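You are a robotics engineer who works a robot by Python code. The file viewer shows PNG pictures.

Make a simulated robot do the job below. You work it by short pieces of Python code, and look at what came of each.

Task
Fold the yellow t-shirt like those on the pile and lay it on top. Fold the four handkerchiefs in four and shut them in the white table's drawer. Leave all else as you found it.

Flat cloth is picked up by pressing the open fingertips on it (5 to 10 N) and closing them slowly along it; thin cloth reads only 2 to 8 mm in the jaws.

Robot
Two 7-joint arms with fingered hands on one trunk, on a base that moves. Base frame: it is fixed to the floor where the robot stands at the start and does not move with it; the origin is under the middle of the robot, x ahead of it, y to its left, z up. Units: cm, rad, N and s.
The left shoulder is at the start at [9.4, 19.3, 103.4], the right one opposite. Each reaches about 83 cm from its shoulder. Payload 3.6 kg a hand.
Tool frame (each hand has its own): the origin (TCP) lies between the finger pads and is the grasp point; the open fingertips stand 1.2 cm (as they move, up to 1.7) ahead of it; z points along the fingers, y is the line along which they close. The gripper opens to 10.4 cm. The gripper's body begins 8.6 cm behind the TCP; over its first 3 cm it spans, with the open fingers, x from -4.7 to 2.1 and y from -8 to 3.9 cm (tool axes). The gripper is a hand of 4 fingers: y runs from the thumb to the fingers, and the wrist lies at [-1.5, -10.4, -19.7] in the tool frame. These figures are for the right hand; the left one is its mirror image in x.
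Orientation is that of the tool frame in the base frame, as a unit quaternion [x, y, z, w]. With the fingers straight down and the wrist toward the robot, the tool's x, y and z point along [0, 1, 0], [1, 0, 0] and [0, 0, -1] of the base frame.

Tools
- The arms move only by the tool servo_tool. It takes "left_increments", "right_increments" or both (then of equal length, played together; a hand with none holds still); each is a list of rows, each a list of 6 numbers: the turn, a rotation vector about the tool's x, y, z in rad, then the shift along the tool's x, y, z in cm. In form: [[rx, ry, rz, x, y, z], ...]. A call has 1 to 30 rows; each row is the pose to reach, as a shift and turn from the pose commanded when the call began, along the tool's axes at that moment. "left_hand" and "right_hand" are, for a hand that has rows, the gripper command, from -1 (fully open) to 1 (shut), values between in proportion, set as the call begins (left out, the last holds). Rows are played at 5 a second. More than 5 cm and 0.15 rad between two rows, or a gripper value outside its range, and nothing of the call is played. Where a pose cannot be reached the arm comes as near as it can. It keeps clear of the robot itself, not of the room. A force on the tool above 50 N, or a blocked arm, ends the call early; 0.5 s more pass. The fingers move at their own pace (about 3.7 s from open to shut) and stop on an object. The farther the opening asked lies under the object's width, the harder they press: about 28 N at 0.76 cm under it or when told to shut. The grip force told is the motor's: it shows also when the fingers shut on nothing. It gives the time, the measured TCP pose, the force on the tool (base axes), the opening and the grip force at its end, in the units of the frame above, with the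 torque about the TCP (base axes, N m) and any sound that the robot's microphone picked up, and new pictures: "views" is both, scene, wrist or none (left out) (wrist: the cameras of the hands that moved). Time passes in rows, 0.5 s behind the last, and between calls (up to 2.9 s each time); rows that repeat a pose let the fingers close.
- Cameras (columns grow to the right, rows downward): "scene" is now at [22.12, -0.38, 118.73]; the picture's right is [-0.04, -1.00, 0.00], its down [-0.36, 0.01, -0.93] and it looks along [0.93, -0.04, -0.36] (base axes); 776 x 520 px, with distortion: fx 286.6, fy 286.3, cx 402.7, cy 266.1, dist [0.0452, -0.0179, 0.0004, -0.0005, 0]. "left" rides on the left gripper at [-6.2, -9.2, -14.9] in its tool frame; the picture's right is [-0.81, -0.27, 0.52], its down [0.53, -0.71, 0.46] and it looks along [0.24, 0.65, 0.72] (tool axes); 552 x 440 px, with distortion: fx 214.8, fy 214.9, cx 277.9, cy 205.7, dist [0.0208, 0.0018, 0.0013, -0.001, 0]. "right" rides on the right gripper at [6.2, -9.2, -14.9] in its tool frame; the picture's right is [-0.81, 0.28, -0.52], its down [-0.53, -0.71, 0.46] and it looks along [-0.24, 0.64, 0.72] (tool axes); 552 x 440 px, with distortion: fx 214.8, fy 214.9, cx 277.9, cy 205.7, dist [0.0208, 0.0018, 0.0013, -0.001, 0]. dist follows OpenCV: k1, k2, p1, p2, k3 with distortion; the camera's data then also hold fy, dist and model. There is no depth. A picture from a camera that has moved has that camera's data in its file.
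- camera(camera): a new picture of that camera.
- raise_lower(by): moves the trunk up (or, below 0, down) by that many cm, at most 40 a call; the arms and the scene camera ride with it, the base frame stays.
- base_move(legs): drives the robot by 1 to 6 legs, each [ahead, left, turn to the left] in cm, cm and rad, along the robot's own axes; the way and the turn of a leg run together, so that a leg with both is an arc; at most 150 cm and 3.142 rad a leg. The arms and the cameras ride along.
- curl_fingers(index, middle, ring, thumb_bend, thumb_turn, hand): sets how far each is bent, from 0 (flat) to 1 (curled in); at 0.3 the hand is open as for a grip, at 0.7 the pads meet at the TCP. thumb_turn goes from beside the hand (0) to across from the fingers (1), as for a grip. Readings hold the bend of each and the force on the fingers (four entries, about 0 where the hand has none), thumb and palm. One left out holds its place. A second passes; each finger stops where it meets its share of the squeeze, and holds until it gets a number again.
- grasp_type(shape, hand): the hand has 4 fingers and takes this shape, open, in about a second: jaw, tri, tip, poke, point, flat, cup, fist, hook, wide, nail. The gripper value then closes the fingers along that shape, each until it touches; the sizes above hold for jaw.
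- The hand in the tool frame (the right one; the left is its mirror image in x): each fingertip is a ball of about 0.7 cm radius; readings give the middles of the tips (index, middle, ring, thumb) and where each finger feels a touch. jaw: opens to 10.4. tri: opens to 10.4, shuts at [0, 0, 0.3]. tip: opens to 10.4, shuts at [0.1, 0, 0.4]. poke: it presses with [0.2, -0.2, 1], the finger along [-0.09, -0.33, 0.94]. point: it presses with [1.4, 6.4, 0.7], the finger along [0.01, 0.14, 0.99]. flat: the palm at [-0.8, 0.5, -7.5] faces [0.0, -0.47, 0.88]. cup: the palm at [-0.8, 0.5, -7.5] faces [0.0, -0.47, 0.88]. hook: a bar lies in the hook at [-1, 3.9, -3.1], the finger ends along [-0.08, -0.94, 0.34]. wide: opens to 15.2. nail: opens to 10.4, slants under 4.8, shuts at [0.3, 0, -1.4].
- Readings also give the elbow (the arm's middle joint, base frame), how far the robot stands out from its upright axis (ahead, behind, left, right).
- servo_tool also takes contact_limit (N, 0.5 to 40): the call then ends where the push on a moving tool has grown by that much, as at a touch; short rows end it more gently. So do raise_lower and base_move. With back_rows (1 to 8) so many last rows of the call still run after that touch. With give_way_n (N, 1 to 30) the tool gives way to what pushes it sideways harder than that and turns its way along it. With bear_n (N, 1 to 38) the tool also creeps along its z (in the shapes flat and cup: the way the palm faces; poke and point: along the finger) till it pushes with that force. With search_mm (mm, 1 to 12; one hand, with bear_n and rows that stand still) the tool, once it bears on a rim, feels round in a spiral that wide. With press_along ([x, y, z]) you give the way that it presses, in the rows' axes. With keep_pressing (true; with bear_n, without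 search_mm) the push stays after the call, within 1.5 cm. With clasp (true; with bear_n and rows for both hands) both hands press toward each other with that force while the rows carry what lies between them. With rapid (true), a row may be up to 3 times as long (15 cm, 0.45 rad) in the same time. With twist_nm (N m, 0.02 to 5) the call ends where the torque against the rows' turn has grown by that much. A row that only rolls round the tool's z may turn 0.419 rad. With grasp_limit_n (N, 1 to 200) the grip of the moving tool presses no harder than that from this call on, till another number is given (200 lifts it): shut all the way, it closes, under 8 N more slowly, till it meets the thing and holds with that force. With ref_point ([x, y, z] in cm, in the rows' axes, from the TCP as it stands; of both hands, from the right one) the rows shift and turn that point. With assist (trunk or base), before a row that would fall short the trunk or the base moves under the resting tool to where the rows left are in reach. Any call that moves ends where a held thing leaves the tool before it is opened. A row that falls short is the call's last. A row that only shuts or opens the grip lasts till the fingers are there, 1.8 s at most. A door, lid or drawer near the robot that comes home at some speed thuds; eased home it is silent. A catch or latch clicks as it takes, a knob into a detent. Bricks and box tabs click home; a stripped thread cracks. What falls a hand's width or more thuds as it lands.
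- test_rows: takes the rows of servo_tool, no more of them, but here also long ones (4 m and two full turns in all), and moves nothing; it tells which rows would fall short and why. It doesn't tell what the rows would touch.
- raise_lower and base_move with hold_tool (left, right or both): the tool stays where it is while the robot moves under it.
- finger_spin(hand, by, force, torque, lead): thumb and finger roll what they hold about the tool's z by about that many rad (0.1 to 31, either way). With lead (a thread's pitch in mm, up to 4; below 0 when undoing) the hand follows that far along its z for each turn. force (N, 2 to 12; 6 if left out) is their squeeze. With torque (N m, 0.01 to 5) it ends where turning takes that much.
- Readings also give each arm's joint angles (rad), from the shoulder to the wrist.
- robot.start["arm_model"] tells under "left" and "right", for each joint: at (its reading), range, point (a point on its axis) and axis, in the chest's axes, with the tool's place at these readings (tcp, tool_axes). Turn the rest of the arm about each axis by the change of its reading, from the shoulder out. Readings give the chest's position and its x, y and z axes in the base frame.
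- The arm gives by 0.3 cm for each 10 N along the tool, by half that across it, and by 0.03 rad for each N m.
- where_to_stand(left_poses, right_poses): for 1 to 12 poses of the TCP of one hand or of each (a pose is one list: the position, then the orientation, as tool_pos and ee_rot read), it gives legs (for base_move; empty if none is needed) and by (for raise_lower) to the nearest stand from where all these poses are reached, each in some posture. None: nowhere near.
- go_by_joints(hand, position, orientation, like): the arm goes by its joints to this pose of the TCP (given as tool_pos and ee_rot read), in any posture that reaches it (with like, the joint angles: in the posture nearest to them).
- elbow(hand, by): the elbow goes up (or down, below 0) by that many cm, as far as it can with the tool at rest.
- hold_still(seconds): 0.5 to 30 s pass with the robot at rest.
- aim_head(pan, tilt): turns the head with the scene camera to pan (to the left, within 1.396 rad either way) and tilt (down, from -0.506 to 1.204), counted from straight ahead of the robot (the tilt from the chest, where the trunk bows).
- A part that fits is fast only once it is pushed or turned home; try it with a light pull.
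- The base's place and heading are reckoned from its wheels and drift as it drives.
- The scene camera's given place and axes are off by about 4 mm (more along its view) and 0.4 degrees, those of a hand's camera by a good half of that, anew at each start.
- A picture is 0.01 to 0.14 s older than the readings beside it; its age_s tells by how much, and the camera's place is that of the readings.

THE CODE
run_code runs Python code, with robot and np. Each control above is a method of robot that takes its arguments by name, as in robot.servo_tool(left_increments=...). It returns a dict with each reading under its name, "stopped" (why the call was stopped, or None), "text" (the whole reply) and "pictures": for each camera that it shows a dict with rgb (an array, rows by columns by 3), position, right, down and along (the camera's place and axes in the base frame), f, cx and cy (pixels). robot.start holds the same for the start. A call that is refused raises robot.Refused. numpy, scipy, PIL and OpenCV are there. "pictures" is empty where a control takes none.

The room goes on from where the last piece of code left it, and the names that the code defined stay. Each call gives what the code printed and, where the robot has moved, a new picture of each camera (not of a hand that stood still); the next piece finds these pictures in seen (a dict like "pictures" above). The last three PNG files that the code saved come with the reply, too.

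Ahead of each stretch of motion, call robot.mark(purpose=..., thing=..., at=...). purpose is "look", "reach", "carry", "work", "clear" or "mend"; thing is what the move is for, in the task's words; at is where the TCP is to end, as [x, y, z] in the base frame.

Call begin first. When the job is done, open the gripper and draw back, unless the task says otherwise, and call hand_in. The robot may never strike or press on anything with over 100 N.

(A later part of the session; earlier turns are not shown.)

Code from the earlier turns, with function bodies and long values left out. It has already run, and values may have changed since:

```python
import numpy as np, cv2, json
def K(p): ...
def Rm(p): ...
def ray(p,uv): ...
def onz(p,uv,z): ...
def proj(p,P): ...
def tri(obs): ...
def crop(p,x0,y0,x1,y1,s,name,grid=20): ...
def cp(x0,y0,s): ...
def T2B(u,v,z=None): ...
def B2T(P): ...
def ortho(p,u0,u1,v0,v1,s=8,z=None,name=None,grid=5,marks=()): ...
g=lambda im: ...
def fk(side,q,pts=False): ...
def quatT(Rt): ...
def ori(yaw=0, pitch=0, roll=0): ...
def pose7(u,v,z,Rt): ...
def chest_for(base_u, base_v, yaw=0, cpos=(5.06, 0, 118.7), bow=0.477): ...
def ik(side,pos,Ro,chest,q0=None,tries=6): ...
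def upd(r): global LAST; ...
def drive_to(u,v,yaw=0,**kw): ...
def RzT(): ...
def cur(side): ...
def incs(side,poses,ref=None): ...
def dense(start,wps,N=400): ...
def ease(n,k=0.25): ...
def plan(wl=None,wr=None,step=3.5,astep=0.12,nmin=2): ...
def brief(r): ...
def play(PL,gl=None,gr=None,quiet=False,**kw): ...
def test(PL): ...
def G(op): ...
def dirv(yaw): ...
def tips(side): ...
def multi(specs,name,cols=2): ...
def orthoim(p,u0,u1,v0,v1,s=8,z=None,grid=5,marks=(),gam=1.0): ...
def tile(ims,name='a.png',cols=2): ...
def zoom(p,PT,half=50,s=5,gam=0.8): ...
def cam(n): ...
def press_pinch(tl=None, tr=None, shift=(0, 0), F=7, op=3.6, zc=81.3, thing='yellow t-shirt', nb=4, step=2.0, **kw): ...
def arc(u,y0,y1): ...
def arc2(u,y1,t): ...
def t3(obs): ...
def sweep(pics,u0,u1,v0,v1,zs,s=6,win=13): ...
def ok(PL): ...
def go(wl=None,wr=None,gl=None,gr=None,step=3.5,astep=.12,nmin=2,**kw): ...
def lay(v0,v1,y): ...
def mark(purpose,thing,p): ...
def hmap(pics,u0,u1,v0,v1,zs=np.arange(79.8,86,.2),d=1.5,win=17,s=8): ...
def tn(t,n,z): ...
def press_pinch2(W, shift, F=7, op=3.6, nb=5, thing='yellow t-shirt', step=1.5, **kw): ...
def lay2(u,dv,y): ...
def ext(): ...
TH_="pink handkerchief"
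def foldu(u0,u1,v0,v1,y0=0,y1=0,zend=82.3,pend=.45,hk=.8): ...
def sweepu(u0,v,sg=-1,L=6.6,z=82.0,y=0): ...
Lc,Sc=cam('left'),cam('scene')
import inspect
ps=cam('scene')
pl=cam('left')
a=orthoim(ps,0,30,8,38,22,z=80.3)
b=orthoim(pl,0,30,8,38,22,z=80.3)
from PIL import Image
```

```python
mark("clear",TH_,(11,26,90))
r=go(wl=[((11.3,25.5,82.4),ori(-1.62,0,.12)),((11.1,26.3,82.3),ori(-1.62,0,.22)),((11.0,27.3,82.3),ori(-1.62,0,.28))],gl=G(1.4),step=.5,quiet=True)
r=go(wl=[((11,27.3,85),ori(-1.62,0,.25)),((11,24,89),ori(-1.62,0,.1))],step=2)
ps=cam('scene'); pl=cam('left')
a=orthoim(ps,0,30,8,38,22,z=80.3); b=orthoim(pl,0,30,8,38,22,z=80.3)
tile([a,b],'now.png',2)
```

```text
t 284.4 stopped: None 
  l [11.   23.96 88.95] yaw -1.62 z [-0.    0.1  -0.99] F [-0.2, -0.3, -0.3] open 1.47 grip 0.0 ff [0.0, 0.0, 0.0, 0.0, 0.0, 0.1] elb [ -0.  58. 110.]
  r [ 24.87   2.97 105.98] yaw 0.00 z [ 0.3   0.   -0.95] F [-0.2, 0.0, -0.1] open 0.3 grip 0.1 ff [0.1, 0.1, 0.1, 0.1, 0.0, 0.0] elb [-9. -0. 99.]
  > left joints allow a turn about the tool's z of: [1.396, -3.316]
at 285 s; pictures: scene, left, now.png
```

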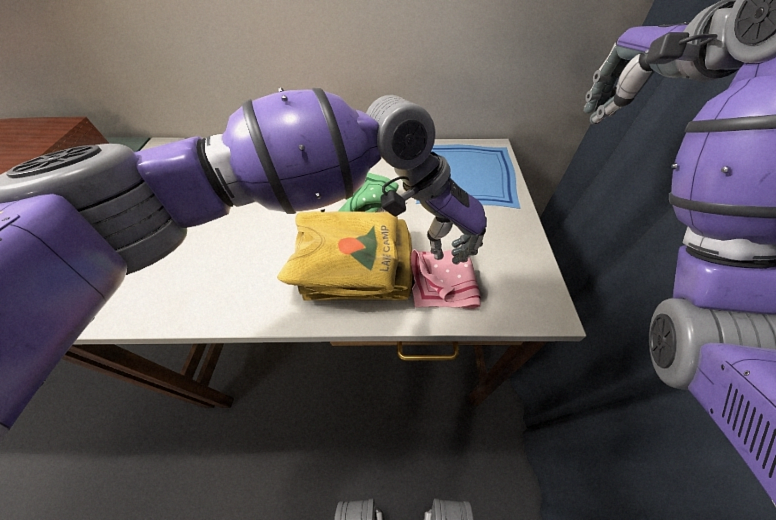

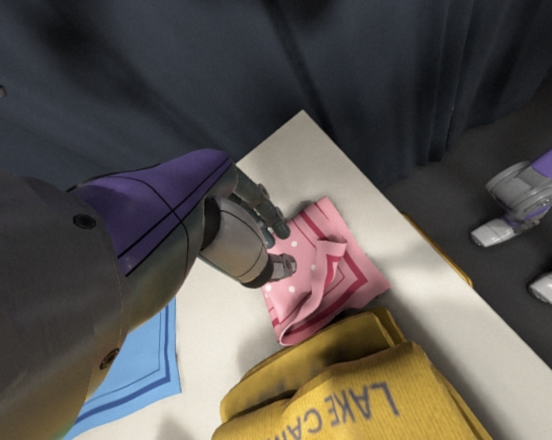

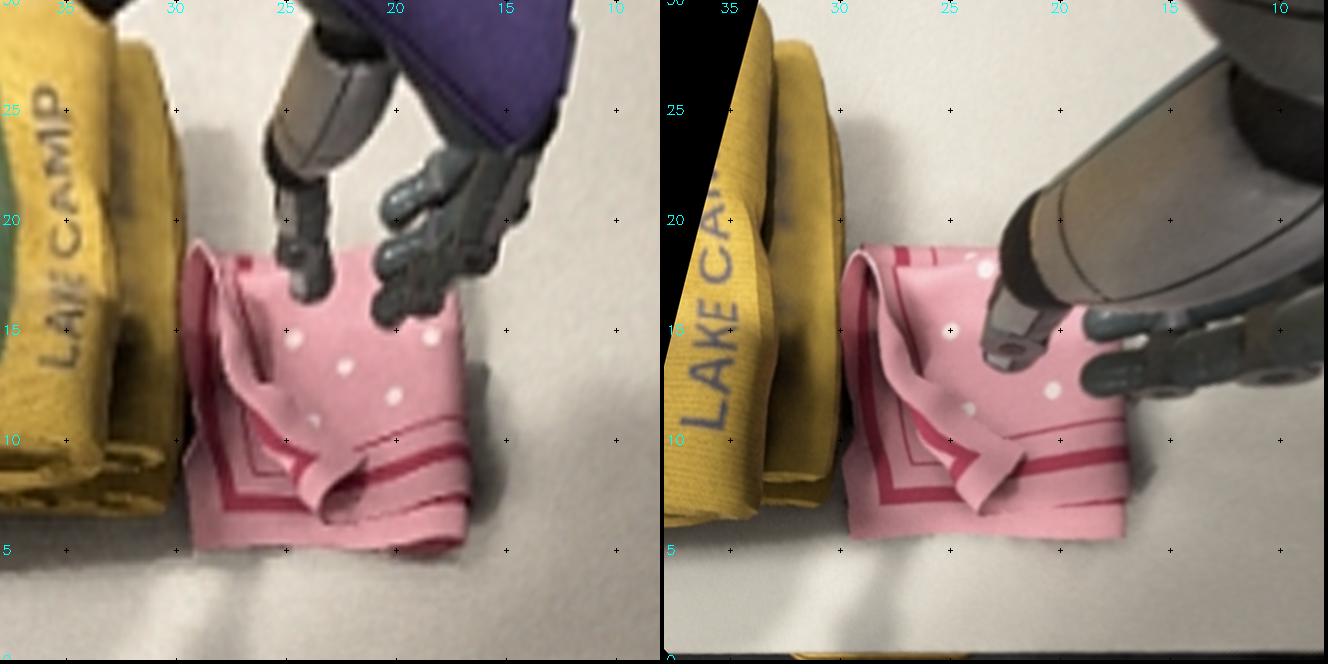

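```python
a=zoom(ps,(11,24,81),40,8); b=zoom(pl,(11,24,81),65,5)
tile([a,b],'now.png',2)
print(B2T(ps['position']),B2T(pl['position']))
```

```text
[-20.19  31.43 128.76] [  5.36  32.01 104.68]
at 285 s; pictures: now.png
```

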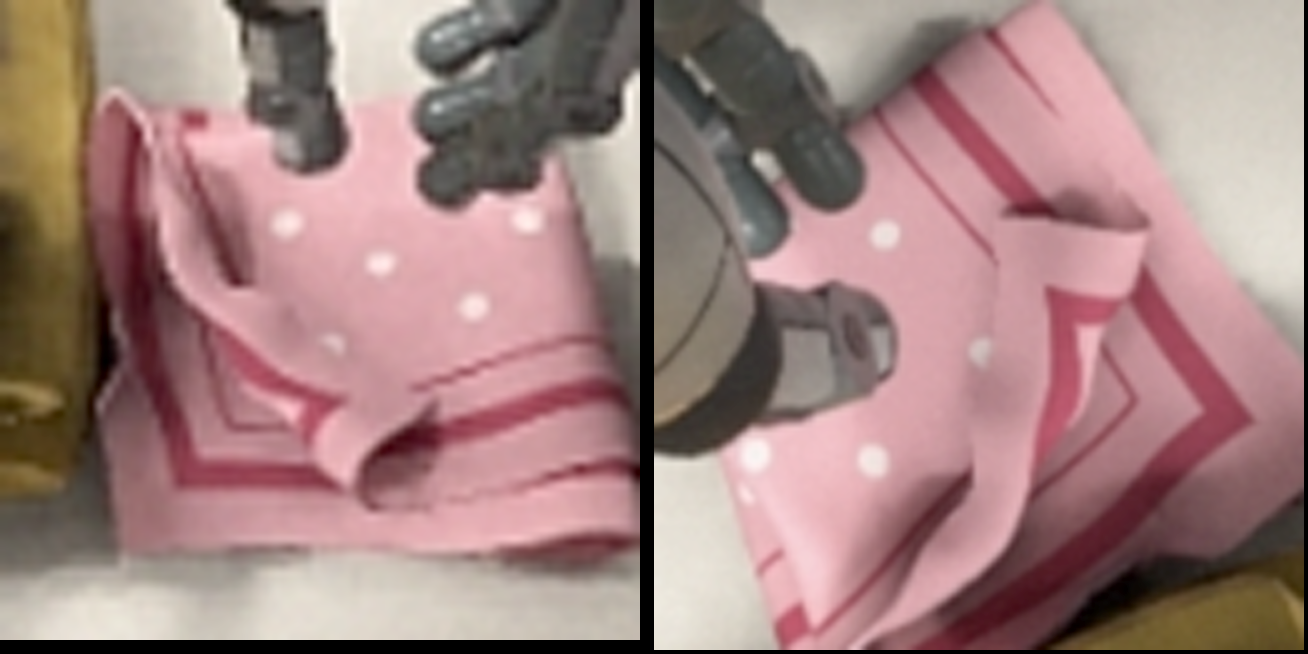

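```python
def zpx(p,PT,half,s,x,y):
    uv=proj(p,T2B(PT[0],PT[1],PT[2]))[0];H,W=p['rgb'].shape[:2]
    x0=int(np.clip(uv[0]-half,0,W-2*half));y0=int(np.clip(uv[1]-half,0,H-2*half))
    return (p,(x0+(x+.5)/s-.5,y0+(y+.5)/s-.5))
P=(11,24,81)
for n,(a,b) in {'corner':((438,397),(1000-654,215)),'band corner':((338,400),(1047-654,288)),'lower band corner':((172,488),(1254-654,421)),'dot':((472,306),(885-654,235)),'dot2':((380,262),(0,0)),'dot3':((335,345),(980-654,352)),'dot4':((286,222),(873-654,461)),'loop':((362,470),(1148-654,235))}.items():
    if b[0]==0: continue
    print(n,t3([zpx(ps,P,40,8,*a),zpx(pl,P,65,5,*b)]))
```

```text
corner (array([ 9.57, 21.24, 79.75]), [0.1, 0.1])
band corner (array([ 9.34, 23.66, 80.12]), [0.04, 0.04])
lower band corner (array([ 7.11, 27.96, 79.6 ]), [0.1, 0.1])
dot (array([12.49, 19.96, 79.54]), [0.02, 0.02])
dot3 (array([11.94, 23.46, 78.48]), [0.09, 0.09])
dot4 (array([15.5 , 24.53, 79.  ]), [0.08, 0.08])
loop (array([ 6.82, 23.7 , 80.78]), [0.33, 0.33])
at 285 s; pictures: none, as the robot has not moved
```

```python
mark("work",TH_,(6.9,27.7,82.3))
r=go(wl=[((11.2,19.5,85),ori(-1.4,0,.1)),((10.7,19.8,82.5),ori(-1.3,0,.1)),((9.2,23,82.1),ori(-1.3,0,.12)),((7.4,26.5,82.05),ori(-1.3,0,.15)),((6.9,27.7,82.4),ori(-1.3,0,.2)),((7,27.3,85),ori(-1.35,0,.2)),((9,24,90),ori(-1.5,0,.1))],gl=G(.3),step=1.1)
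ps=cam('scene'); pl=cam('left')
a=orthoim(ps,0,30,8,38,22,z=80.3); b=orthoim(pl,0,30,8,38,22,z=80.3)
tile([a,b],'now.png',2)
```

```text
t 293.1 stopped: None 
  l [ 8.96 23.97 90.04] yaw -1.49 z [ 0.   0.1 -1. ] F [0.0, -0.4, -0.5] open 0.33 grip 0.0 ff [0.0, 0.0, 0.0, 0.1, 0.0, 0.0] elb [ -1.  60. 111.]
  r [ 24.87   2.98 105.98] yaw 0.00 z [ 0.3   0.   -0.95] F [-0.3, 0.1, -0.2] open 0.3 grip 0.0 ff [0.1, 0.0, 0.0, 0.0, 0.1, 0.0] elb [-9. -0. 99.]
  > left joints allow a turn about the tool's z of: [2.443, -3.142]
at 293 s; pictures: scene, left, now.png
```

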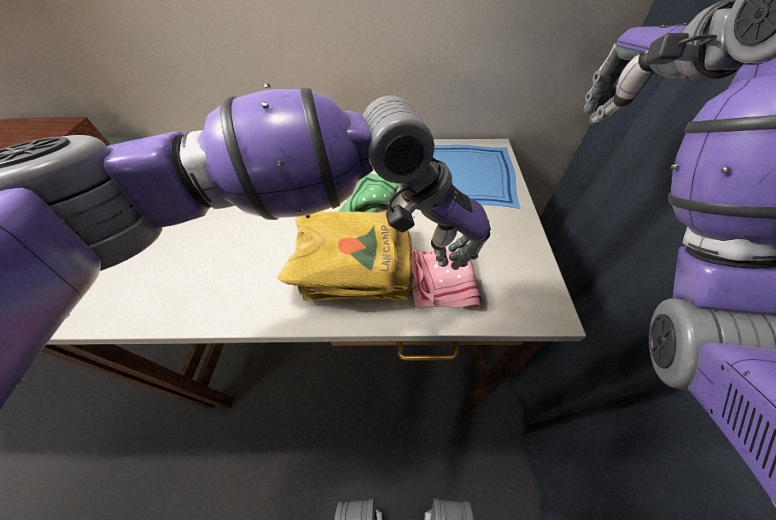

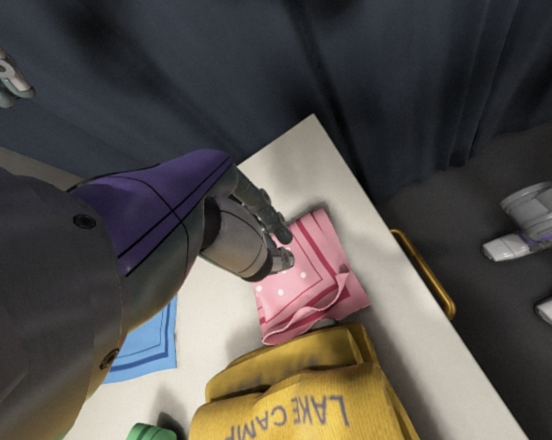

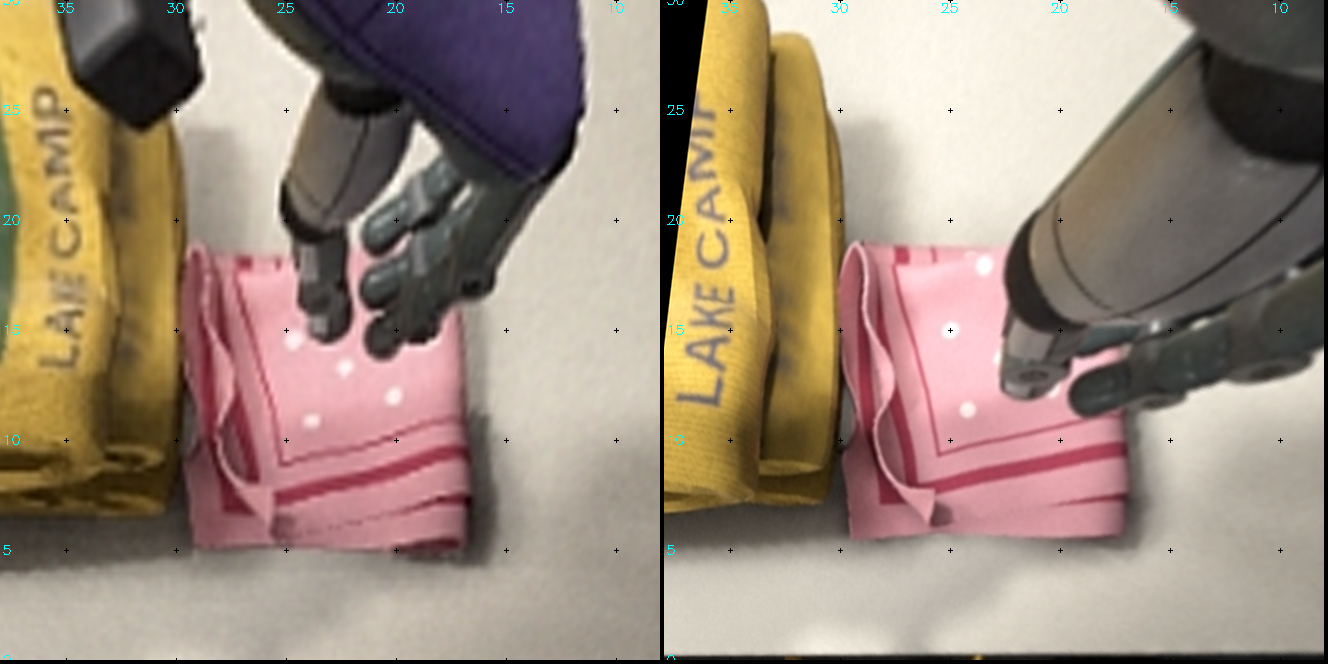

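```python
mark("work",TH_,(5.6,28.2,82.1))
r=go(wl=[((8.0,22.4,85),ori(-1.35,0,.1)),((7.6,22.9,82.3),ori(-1.25,0,.1)),((6.8,25,81.85),ori(-1.25,0,.12)),((5.9,27.3,81.8),ori(-1.25,0,.15)),((5.5,28.2,82.1),ori(-1.25,0,.2)),((5.3,28.0,85),ori(-1.3,0,.2)),((8,25,91),ori(-1.4,0,.1))],step=1.2)
ps=cam('scene'); pl=cam('left')
a=orthoim(ps,0,30,8,38,22,z=80.3); b=orthoim(pl,0,30,8,38,22,z=80.3)
tile([a,b],'now.png',2)
```

```text
t 299.5 stopped: None 
  l [ 8.09 25.04 91.01] yaw -1.40 z [ 0.    0.1  -0.99] F [-0.2, -0.2, -0.3] open 0.33 grip 0.1 ff [0.0, 0.0, 0.0, 0.0, 0.0, 0.0] elb [ -1.  61. 112.]
  r [ 24.87   2.97 105.97] yaw 0.00 z [ 0.3   0.   -0.95] F [-0.2, 0.1, -0.1] open 0.3 grip 0.0 ff [0.1, 0.1, 0.0, 0.0, 0.0, 0.0] elb [-9. -0. 99.]
  > left joints allow a turn about the tool's z of: [2.793, -2.967]
at 300 s; pictures: scene, left, now.png
```

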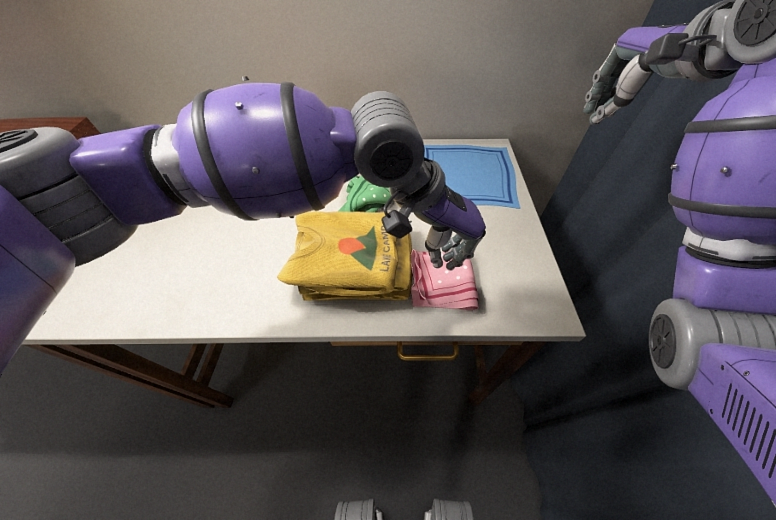

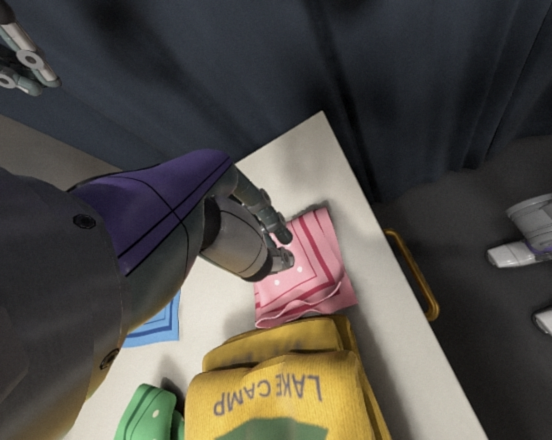

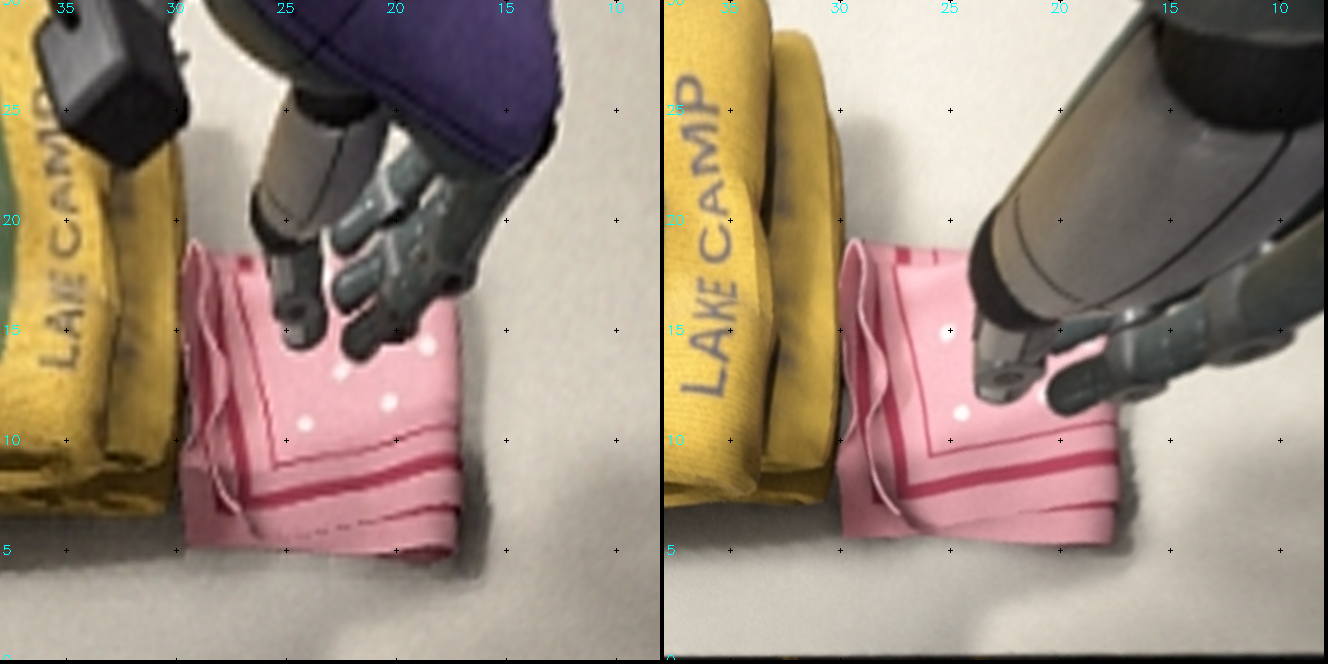

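```python
TH_="green handkerchief"
mark("reach",TH_,(27,56,100))
r=go(wl=[((8,30,97),ori(-1.1,0,.05)),((9,46,100),ori(-.3,.1))],wr=[((10,13,100),ori(.2,.1))],gl=G(3),gr=G(3),step=4.5,astep=.14)
print(ext())
r=drive_to(-18,43)
r=upd(robot.aim_head(pan=0,tilt=0.95)) if False else r
ps=cam('scene'); pl=cam('left'); pr=cam('right')
tile([orthoim(p,20,64,22,66,14,z=80.5) for p in (ps,pl,pr)],'now.png',3)
print(cur('left')[0],cur('right')[0])
```

```text
t 302.2 stopped: None 
  l [ 8.98 46.06 99.98] yaw -0.31 z [ 0.1 -0.  -1. ] F [-0.1, -0.3, -0.4] open 2.97 grip 0.0 ff [0.1, 0.1, 0.0, 0.0, 0.0, 0.0] elb [-13.  77. 116.]
  r [ 10.02  13.04 100.  ] yaw 0.20 z [ 0.1  -0.   -0.99] F [-0.3, 0.2, 0.0] open 2.79 grip 0.1 ff [0.0, 0.0, 0.0, 0.1, 0.1, 0.0] elb [-14.  -4.  96.]
  > left joints allow a turn about the tool's z of: [4.014, -1.745]
  > right joints allow a turn about the tool's z of: [1.92, -3.84]
-11.5
base [-17.49  42.97] 0.003 None
[28.27 57.43 99.92] [29.38 24.42 99.94]
at 304 s; pictures: scene, right, left, now.png
```

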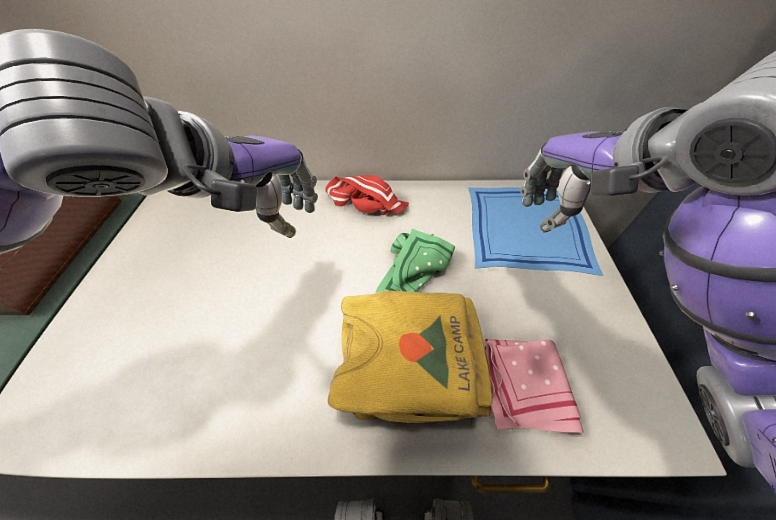

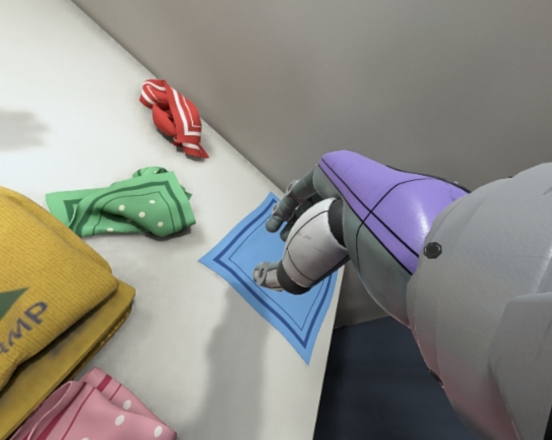

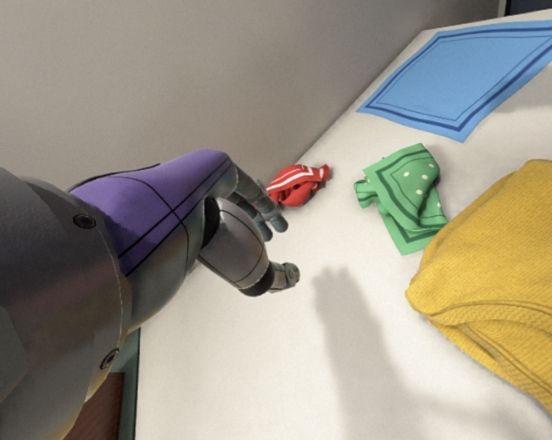

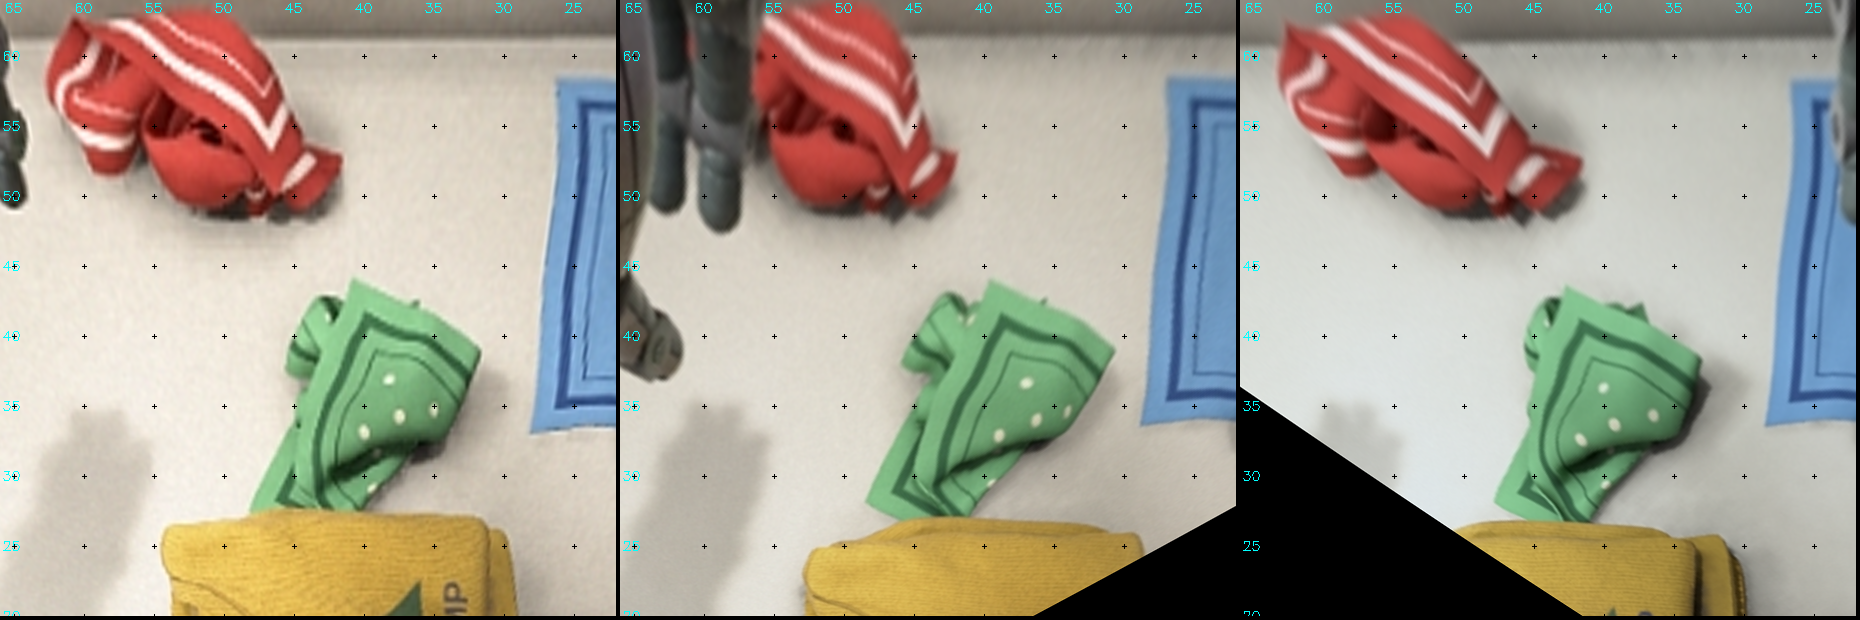

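```python
P=(35,40,81)
tile([zoom(ps,P,52,8),zoom(pl,P,65,6),zoom(pr,P,82,5)],'now.png',3)
P2=(54,52,82)
tile([zoom(ps,P2,52,8),zoom(pl,P2,50,8),zoom(pr,P2,50,8)],'now2.png',3)
for p in (ps,pl,pr): print(B2T(p['position']))
```

```text
[ -0.84  42.8  128.7 ]
[ 16.28  54.37 113.67]
[ 17.65  28.61 113.72]
at 304 s; pictures: none, as the robot has not moved
```

```python
import os; print(os.getcwd())
a=[zoom(ps,P,50,8),zoom(pl,P,50,8),zoom(pr,P,80,5)]
tile(a,'z1.png',3)
tile([zoom(ps,P2,50,8),zoom(pl,P2,50,8),zoom(pr,P2,50,8)],'z2.png',3)
```

```text
/workdir/runs/start0
at 304 s; pictures: none, as the robot has not moved
```

View /workdir/runs/start0/z1.png

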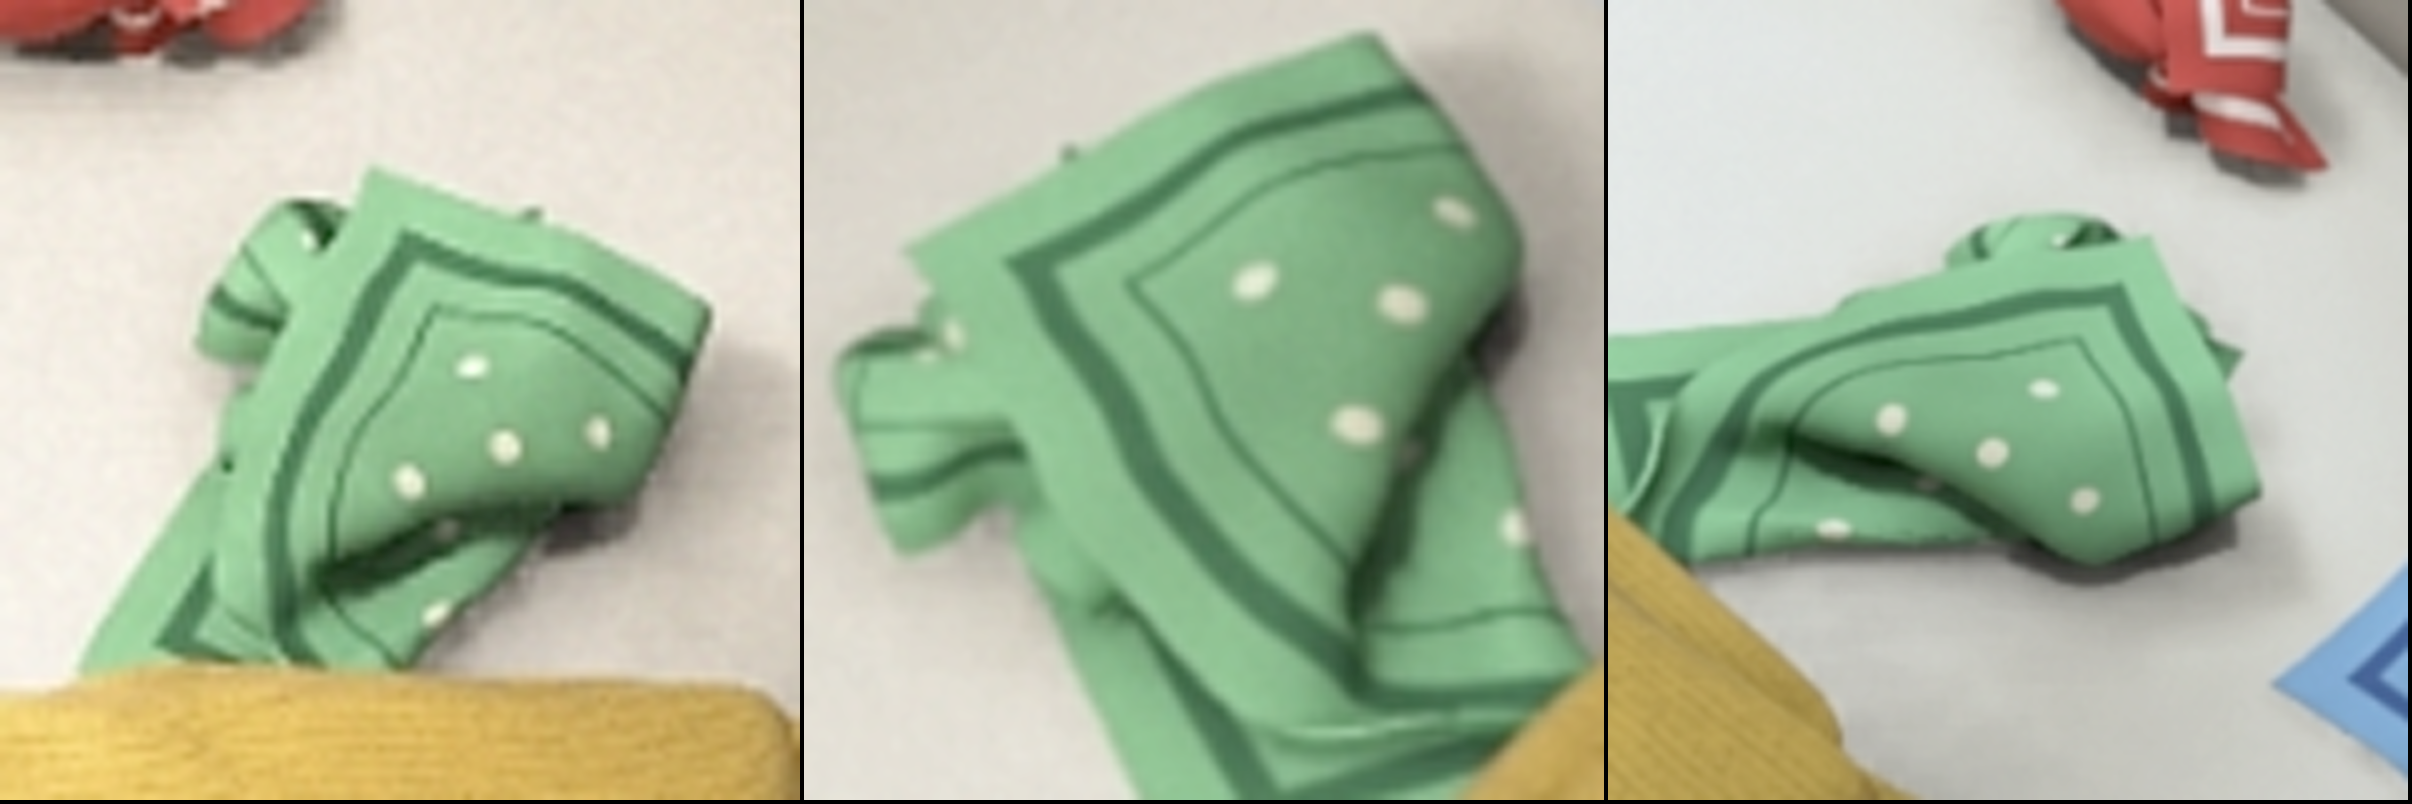

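View /workdir/runs/start0/z2.png

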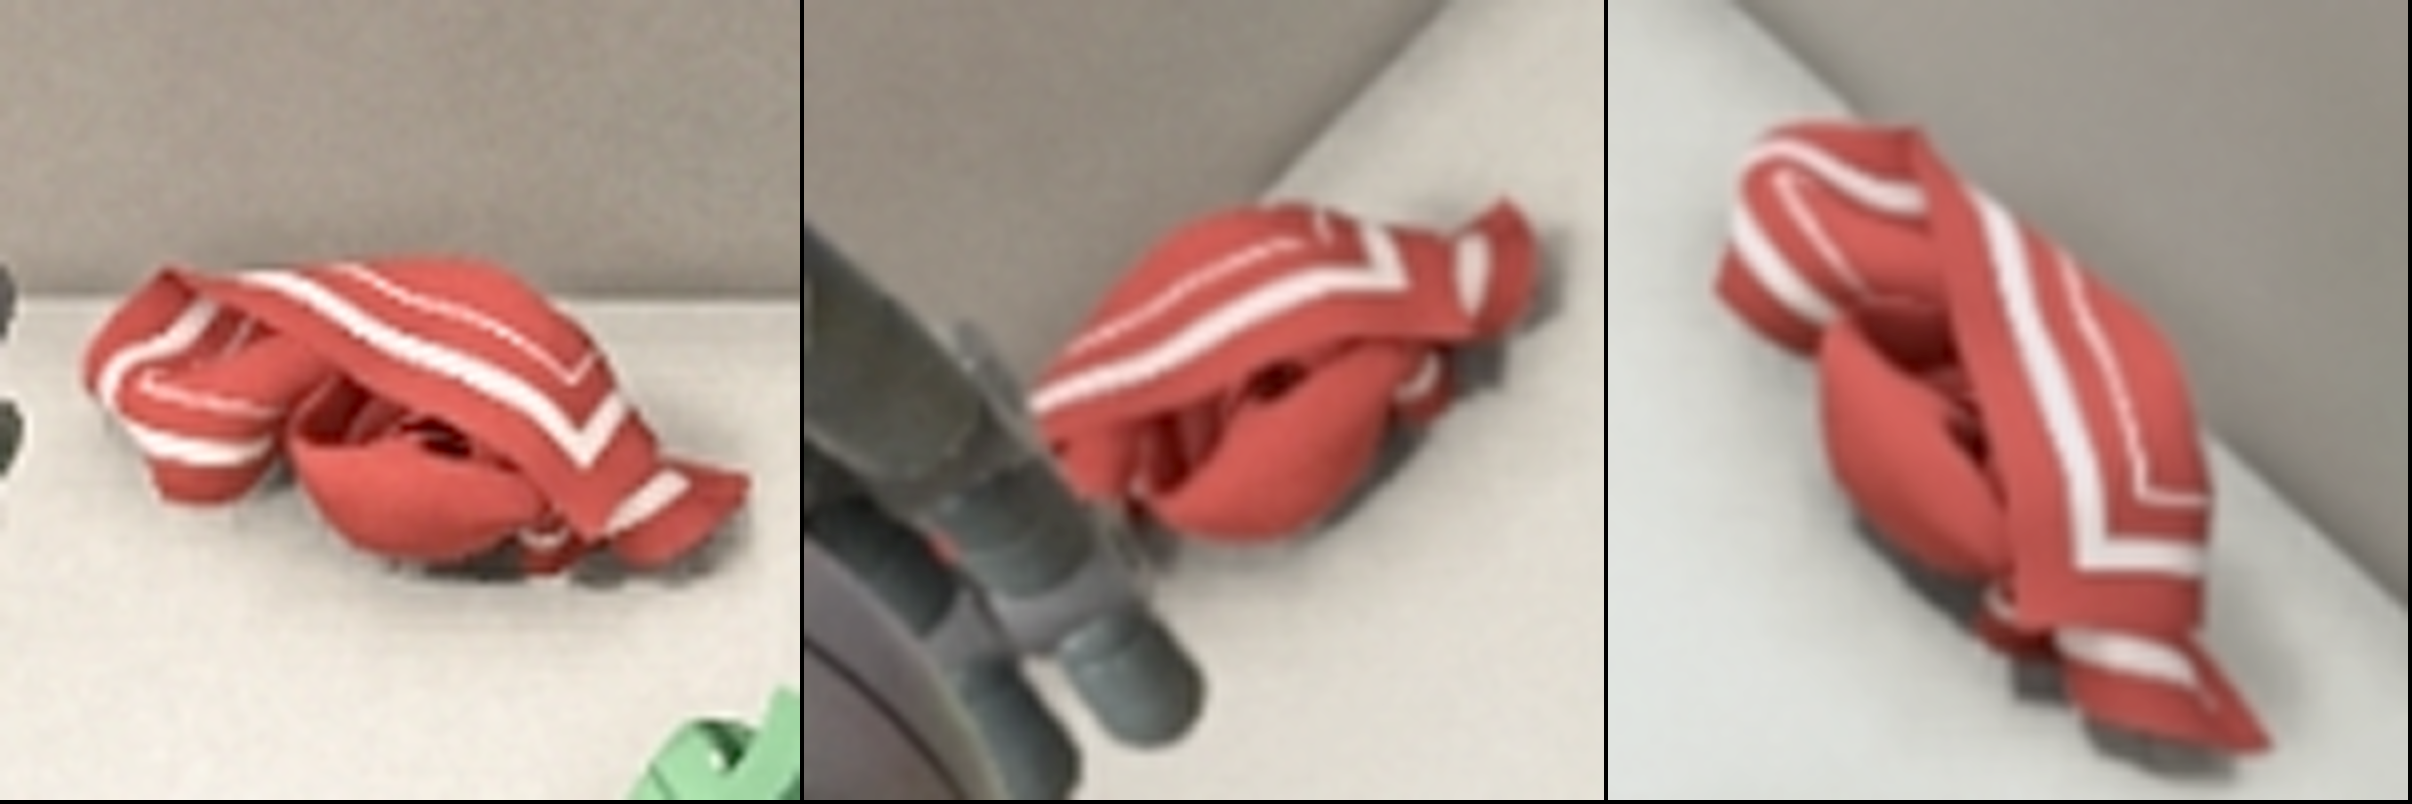

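```python
G3={'A':((373,168),(101,250),(542,238)),'Aband':((403,232),(199,262),(516,284)),'Athin':((436,305),(324,282),(474,340)),'foldend':((708,305),(571,33),(652,490)),
'dot1':((472,366),(451,281),(435,389)),'dot2':((505,446),(598,303),(384,453)),'dot3':((409,482),(552,425),(283,419)),'dot4':((597,434),(650,212),(476,500)),'low corner':((538,210),(266,148),(636,352))}
for n,(a,b,c) in G3.items(): print(n,t3([zpx(ps,P,50,8,*a),zpx(pl,P,50,8,*b),zpx(pr,P,80,5,*c)]))
R3={'corner':((592,543),(664,338),(410,622)),'band':((584,465),(604,288),(470,567)),'thin':((573,383),(527,243),(532,497)),'tip':((750,480),(702,198),(665,748))}
for n,(a,b,c) in R3.items(): print(n,t3([zpx(ps,P2,50,8,*a),zpx(pl,P2,50,8,*b),zpx(pr,P2,50,8,*c)]))
print('peak',t3([zpx(ps,P2,50,8,168,268),zpx(pr,P2,50,8,312,128)]))
hmap([ps,pl,pr],27,44,31,49)
```

```text
A (array([40.88, 41.05, 83.97]), [0.19, 0.16, 0.12])
Aband (array([39.  , 40.28, 83.67]), [0.21, 0.16, 0.1])
Athin (array([36.62, 39.5 , 83.53]), [0.21, 0.15, 0.11])
foldend (array([36.72, 32.62, 83.39]), [0.26, 0.17, 0.16])
dot1 (array([34.34, 38.72, 83.96]), [0.23, 0.17, 0.12])
dot2 (array([32.03, 38.02, 83.83]), [0.26, 0.18, 0.14])
dot3 (array([31.19, 40.32, 83.53]), [0.25, 0.17, 0.12])
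dot4 (array([32.91, 35.67, 83.21]), [0.3, 0.18, 0.16])
low corner (array([40.89, 36.61, 82.43]), [0.26, 0.15, 0.14])
corner (array([47.86, 46.3 , 82.54]), [0.19, 0.15, 0.08])
band (array([49.58, 46.42, 83.72]), [0.09, 0.08, 0.15])
thin (array([51.74, 46.79, 84.85]), [0.13, 0.1, 0.17])
tip (array([53.29, 41.66, 79.98]), [0.15, 0.18, 0.13])
peak (array([58.21, 59.41, 83.73]), [0.15, 0.15])
   v   49.0  47.5  46.0  44.5  43.0  41.5  40.0  38.5  37.0  35.5  34.0  32.5  31.0
 44.0  84.0  84.6  84.8  83.4  84.2  79.8  80.6  80.0  79.8     .     .     .     .
 42.5  85.8  85.8  85.8  81.0  81.8  81.2  82.4  81.8  81.2  80.4  79.8     .     .
 41.0  86.0  86.0  86.0  81.8  82.8  84.4  84.2  83.0  82.6  80.2  81.2  79.8     .
 39.5  86.0     .  81.2  81.2  83.0  85.8  84.8  84.4  84.0  82.0  82.6  81.4  79.8
 38.0     .  79.8  79.8  81.6  83.0  83.4  83.8  84.2  84.0  84.0  83.8  83.2  79.8
 36.5     .     .  79.8  82.2     .  83.6  83.6  84.2  84.6  84.4  84.2  82.4  81.8
 35.0     .     .  80.4  79.8  83.0  83.4     .     .  84.6  84.0  80.8  80.8  79.8
 33.5     .     .  79.8     .  83.0  83.2     .  79.8  79.8  80.0  79.8  80.2  79.8
 32.0     .  79.8  81.2     .  82.8  80.6  81.4  82.4  79.8  79.8  79.8  80.0     .
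 30.5     .  79.8  81.6  82.2  80.8  79.8  80.6  81.8  79.8  80.6  81.6     .  84.8
 29.0  79.8  79.8  79.8     .  80.2  80.4  83.2  84.0  80.6  83.2     .     .     .
 27.5     .  82.2  80.0  79.8  80.4     .  85.2     .  85.0  80.6  80.0  79.8  79.8
at 304 s; pictures: none, as the robot has not moved
```

```python
def oriT(yaw,t,side=0):
    # t>0: fingers point along the yaw direction (thumb lower); side>0: fingers point to the left of it
    return ori(yaw,t*np.cos(yaw)-side*np.sin(yaw),t*np.sin(yaw)+side*np.cos(yaw))
Ra=oriT(.35,-.35); print(np.round(Ra if isinstance(Ra,np.ndarray) else Ra.as_matrix(),2))
PL=plan(None,[((36,34,96),oriT(.3,-.15)),((40.6,41,89),Ra),((40.6,41,83.8),Ra)]); print(ok(PL))
```

```text
[[-0.32  0.89 -0.32]
 [ 0.95  0.3  -0.11]
 [-0.   -0.34 -0.94]]
True
at 304 s; pictures: scene
```

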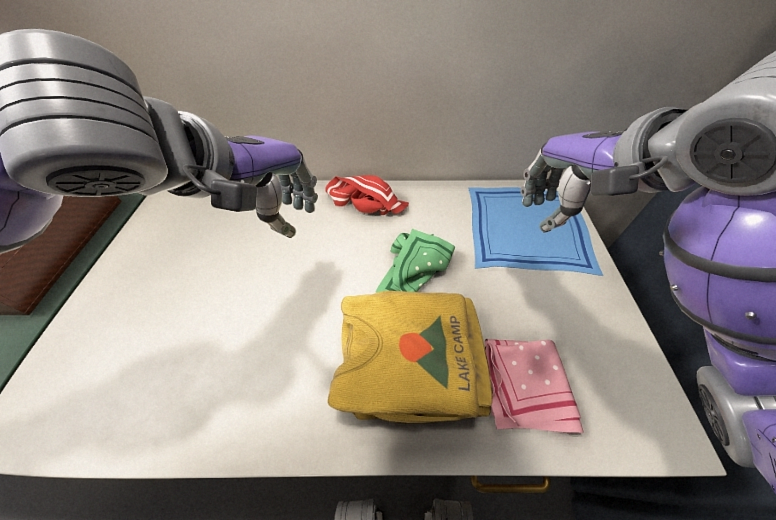

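```python
mark("reach",TH_,(40.6,41,87.5))
r=go(None,[((37,35,96),oriT(.3,-.2)),((40.6,40.8,90.5),Ra),((40.7,41,87.5),Ra)],step=3.5)
ps2=cam('scene'); pl2=cam('left'); pr2=cam('right')
print(tips('right'))
PA=(39.5,41,84)
tile([zoom(pr2,PA,100,4),zoom(pl2,PA,50,8)],'z1.png',2)
```

```text
t 306.8 stopped: None 
  l [28.25 57.41 99.95] yaw -0.30 z [ 0.1 -0.  -1. ] F [0.0, -0.3, -0.5] open 2.97 grip 0.0 ff [0.1, 0.0, 0.0, 0.1, 0.0, 0.1] elb [  6.  89. 116.]
  r [40.68 41.02 87.51] yaw 0.33 z [-0.32 -0.11 -0.94] F [-0.4, 0.1, 0.2] open 2.79 grip 0.0 ff [0.0, 0.0, 0.1, 0.1, 0.0, 0.1] elb [ 17.  20. 103.]
  > right joints allow a turn about the tool's z of: [1.396, -1.047]
[[42.33 42.22 86.34]
 [42.93 40.58 86.41]
 [43.62 39.11 86.63]
 [38.55 40.26 88.04]]
at 307 s; pictures: scene, right, z1.png
```

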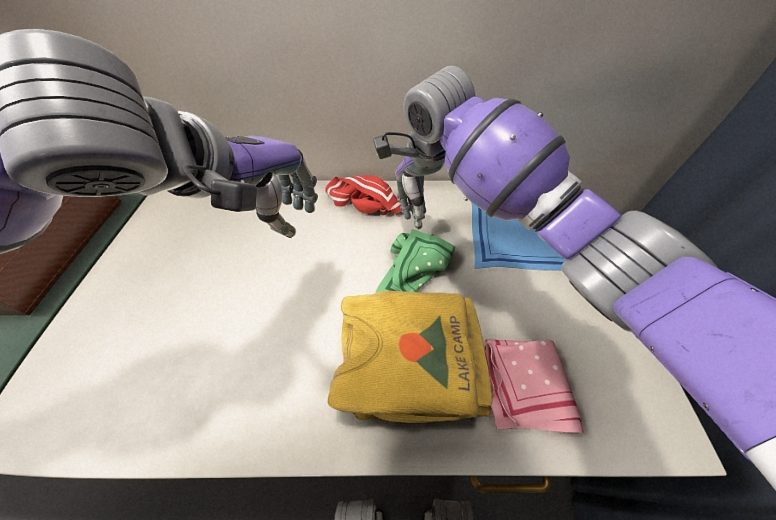

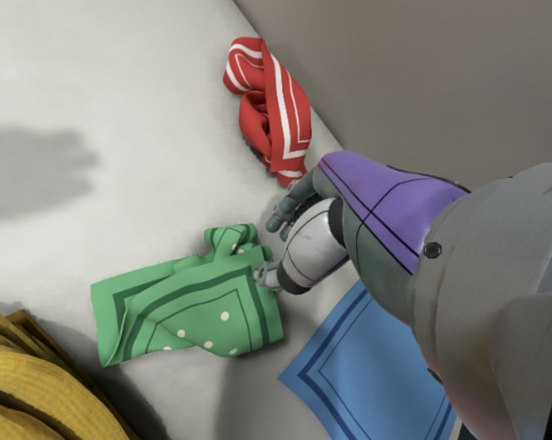

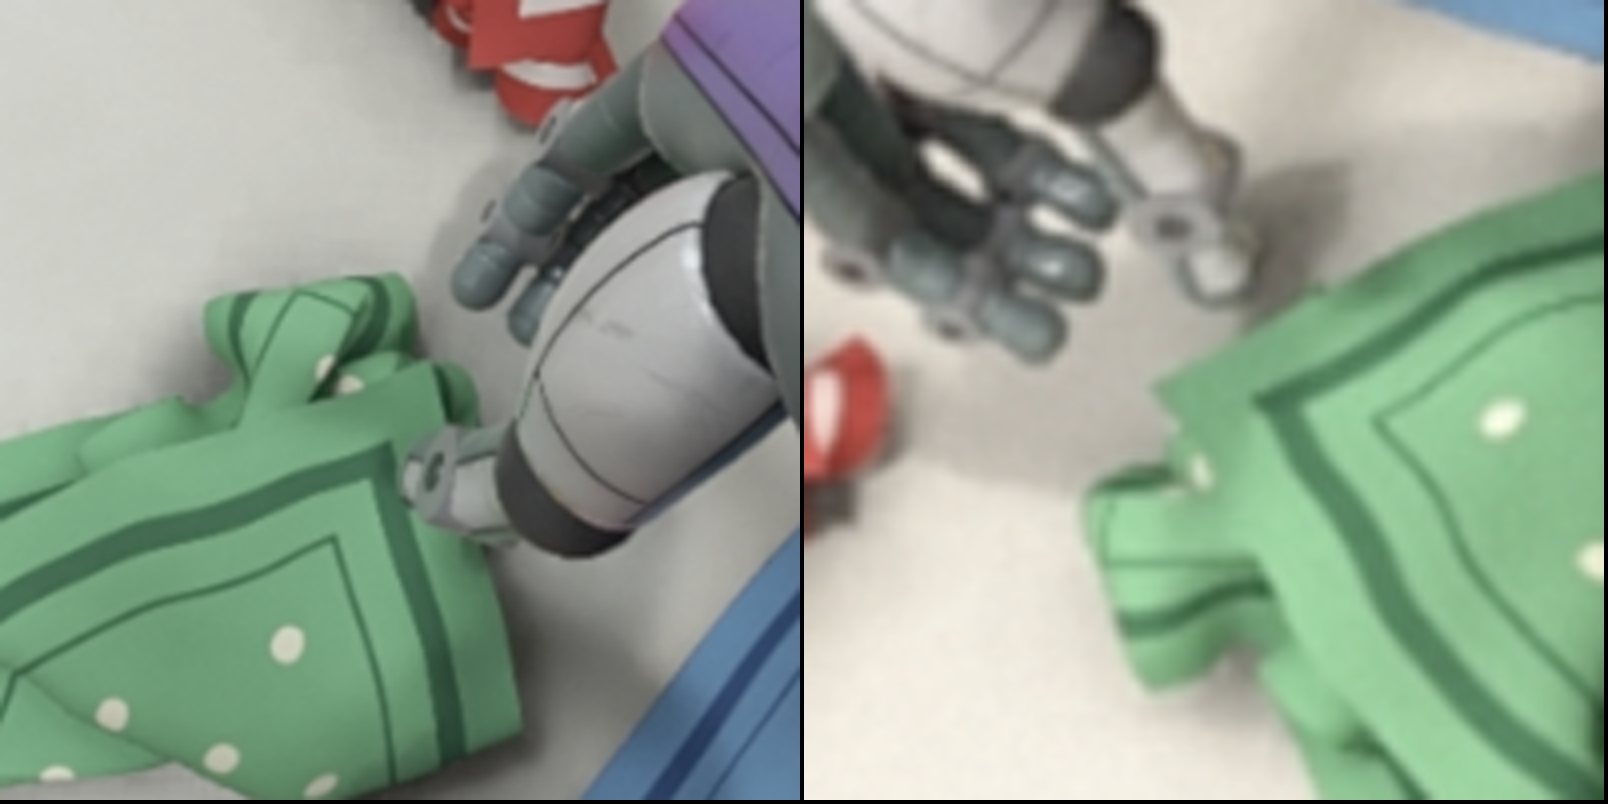

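```python
print('A',t3([zpx(pr2,PA,100,4,434,361),zpx(pl2,PA,50,8,350,385),zpx(pr,P,80,5,542,238)]))
print('Aband',t3([zpx(pr2,PA,100,4,390,442),zpx(pl2,PA,50,8,450,398),zpx(pr,P,80,5,516,284)]))
print('low dot',t3([zpx(pr2,PA,100,4,348,383),zpx(pl2,PA,50,8,396,468)]))
hmap([ps,pl,pr,pr2],38,44,37,45,d=.75,win=11)
tile([orthoim(pr2,22,46,30,54,28,z=80.2),orthoim(pr2,22,46,30,54,28,z=82.5)],'z1.png',2)
```

```text
A (array([40.81, 41.18, 84.07]), [0.1, 0.14, 0.1])
Aband (array([38.83, 40.42, 83.89]), [0.18, 0.12, 0.12])
low dot (array([38.87, 42.22, 83.69]), [0.06, 0.06])
   v   45.0  44.2  43.5  42.8  42.0  41.2  40.5  39.8  39.0  38.2  37.5
 44.0  84.6     .     .     .     .     .     .     .     .     .     .
 43.2  85.2  80.0  80.4     .     .     .     .     .  80.6     .     .
 42.5  86.0  80.8  81.2  81.4  81.2  80.8     .  82.0  81.6  81.4  81.0
 41.8  80.6  81.4  82.0  82.2  82.0  81.4  83.2  82.8  82.4  81.8  81.6
 41.0  81.0  81.6  82.8  82.8     .  84.2  84.0  83.6  83.0     .     .
 40.2  81.6  81.8  82.8     .     .     .     .     .     .     .     .
 39.5  81.2     .  83.4  83.2  83.2     .  83.4     .     .     .     .
 38.8     .  81.6  84.0     .     .     .  83.8  84.2  85.2     .     .
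 38.0  81.8  82.2  82.2     .     .  83.6  83.6  84.4  84.2  84.2     .
at 307 s; pictures: z1.png
```

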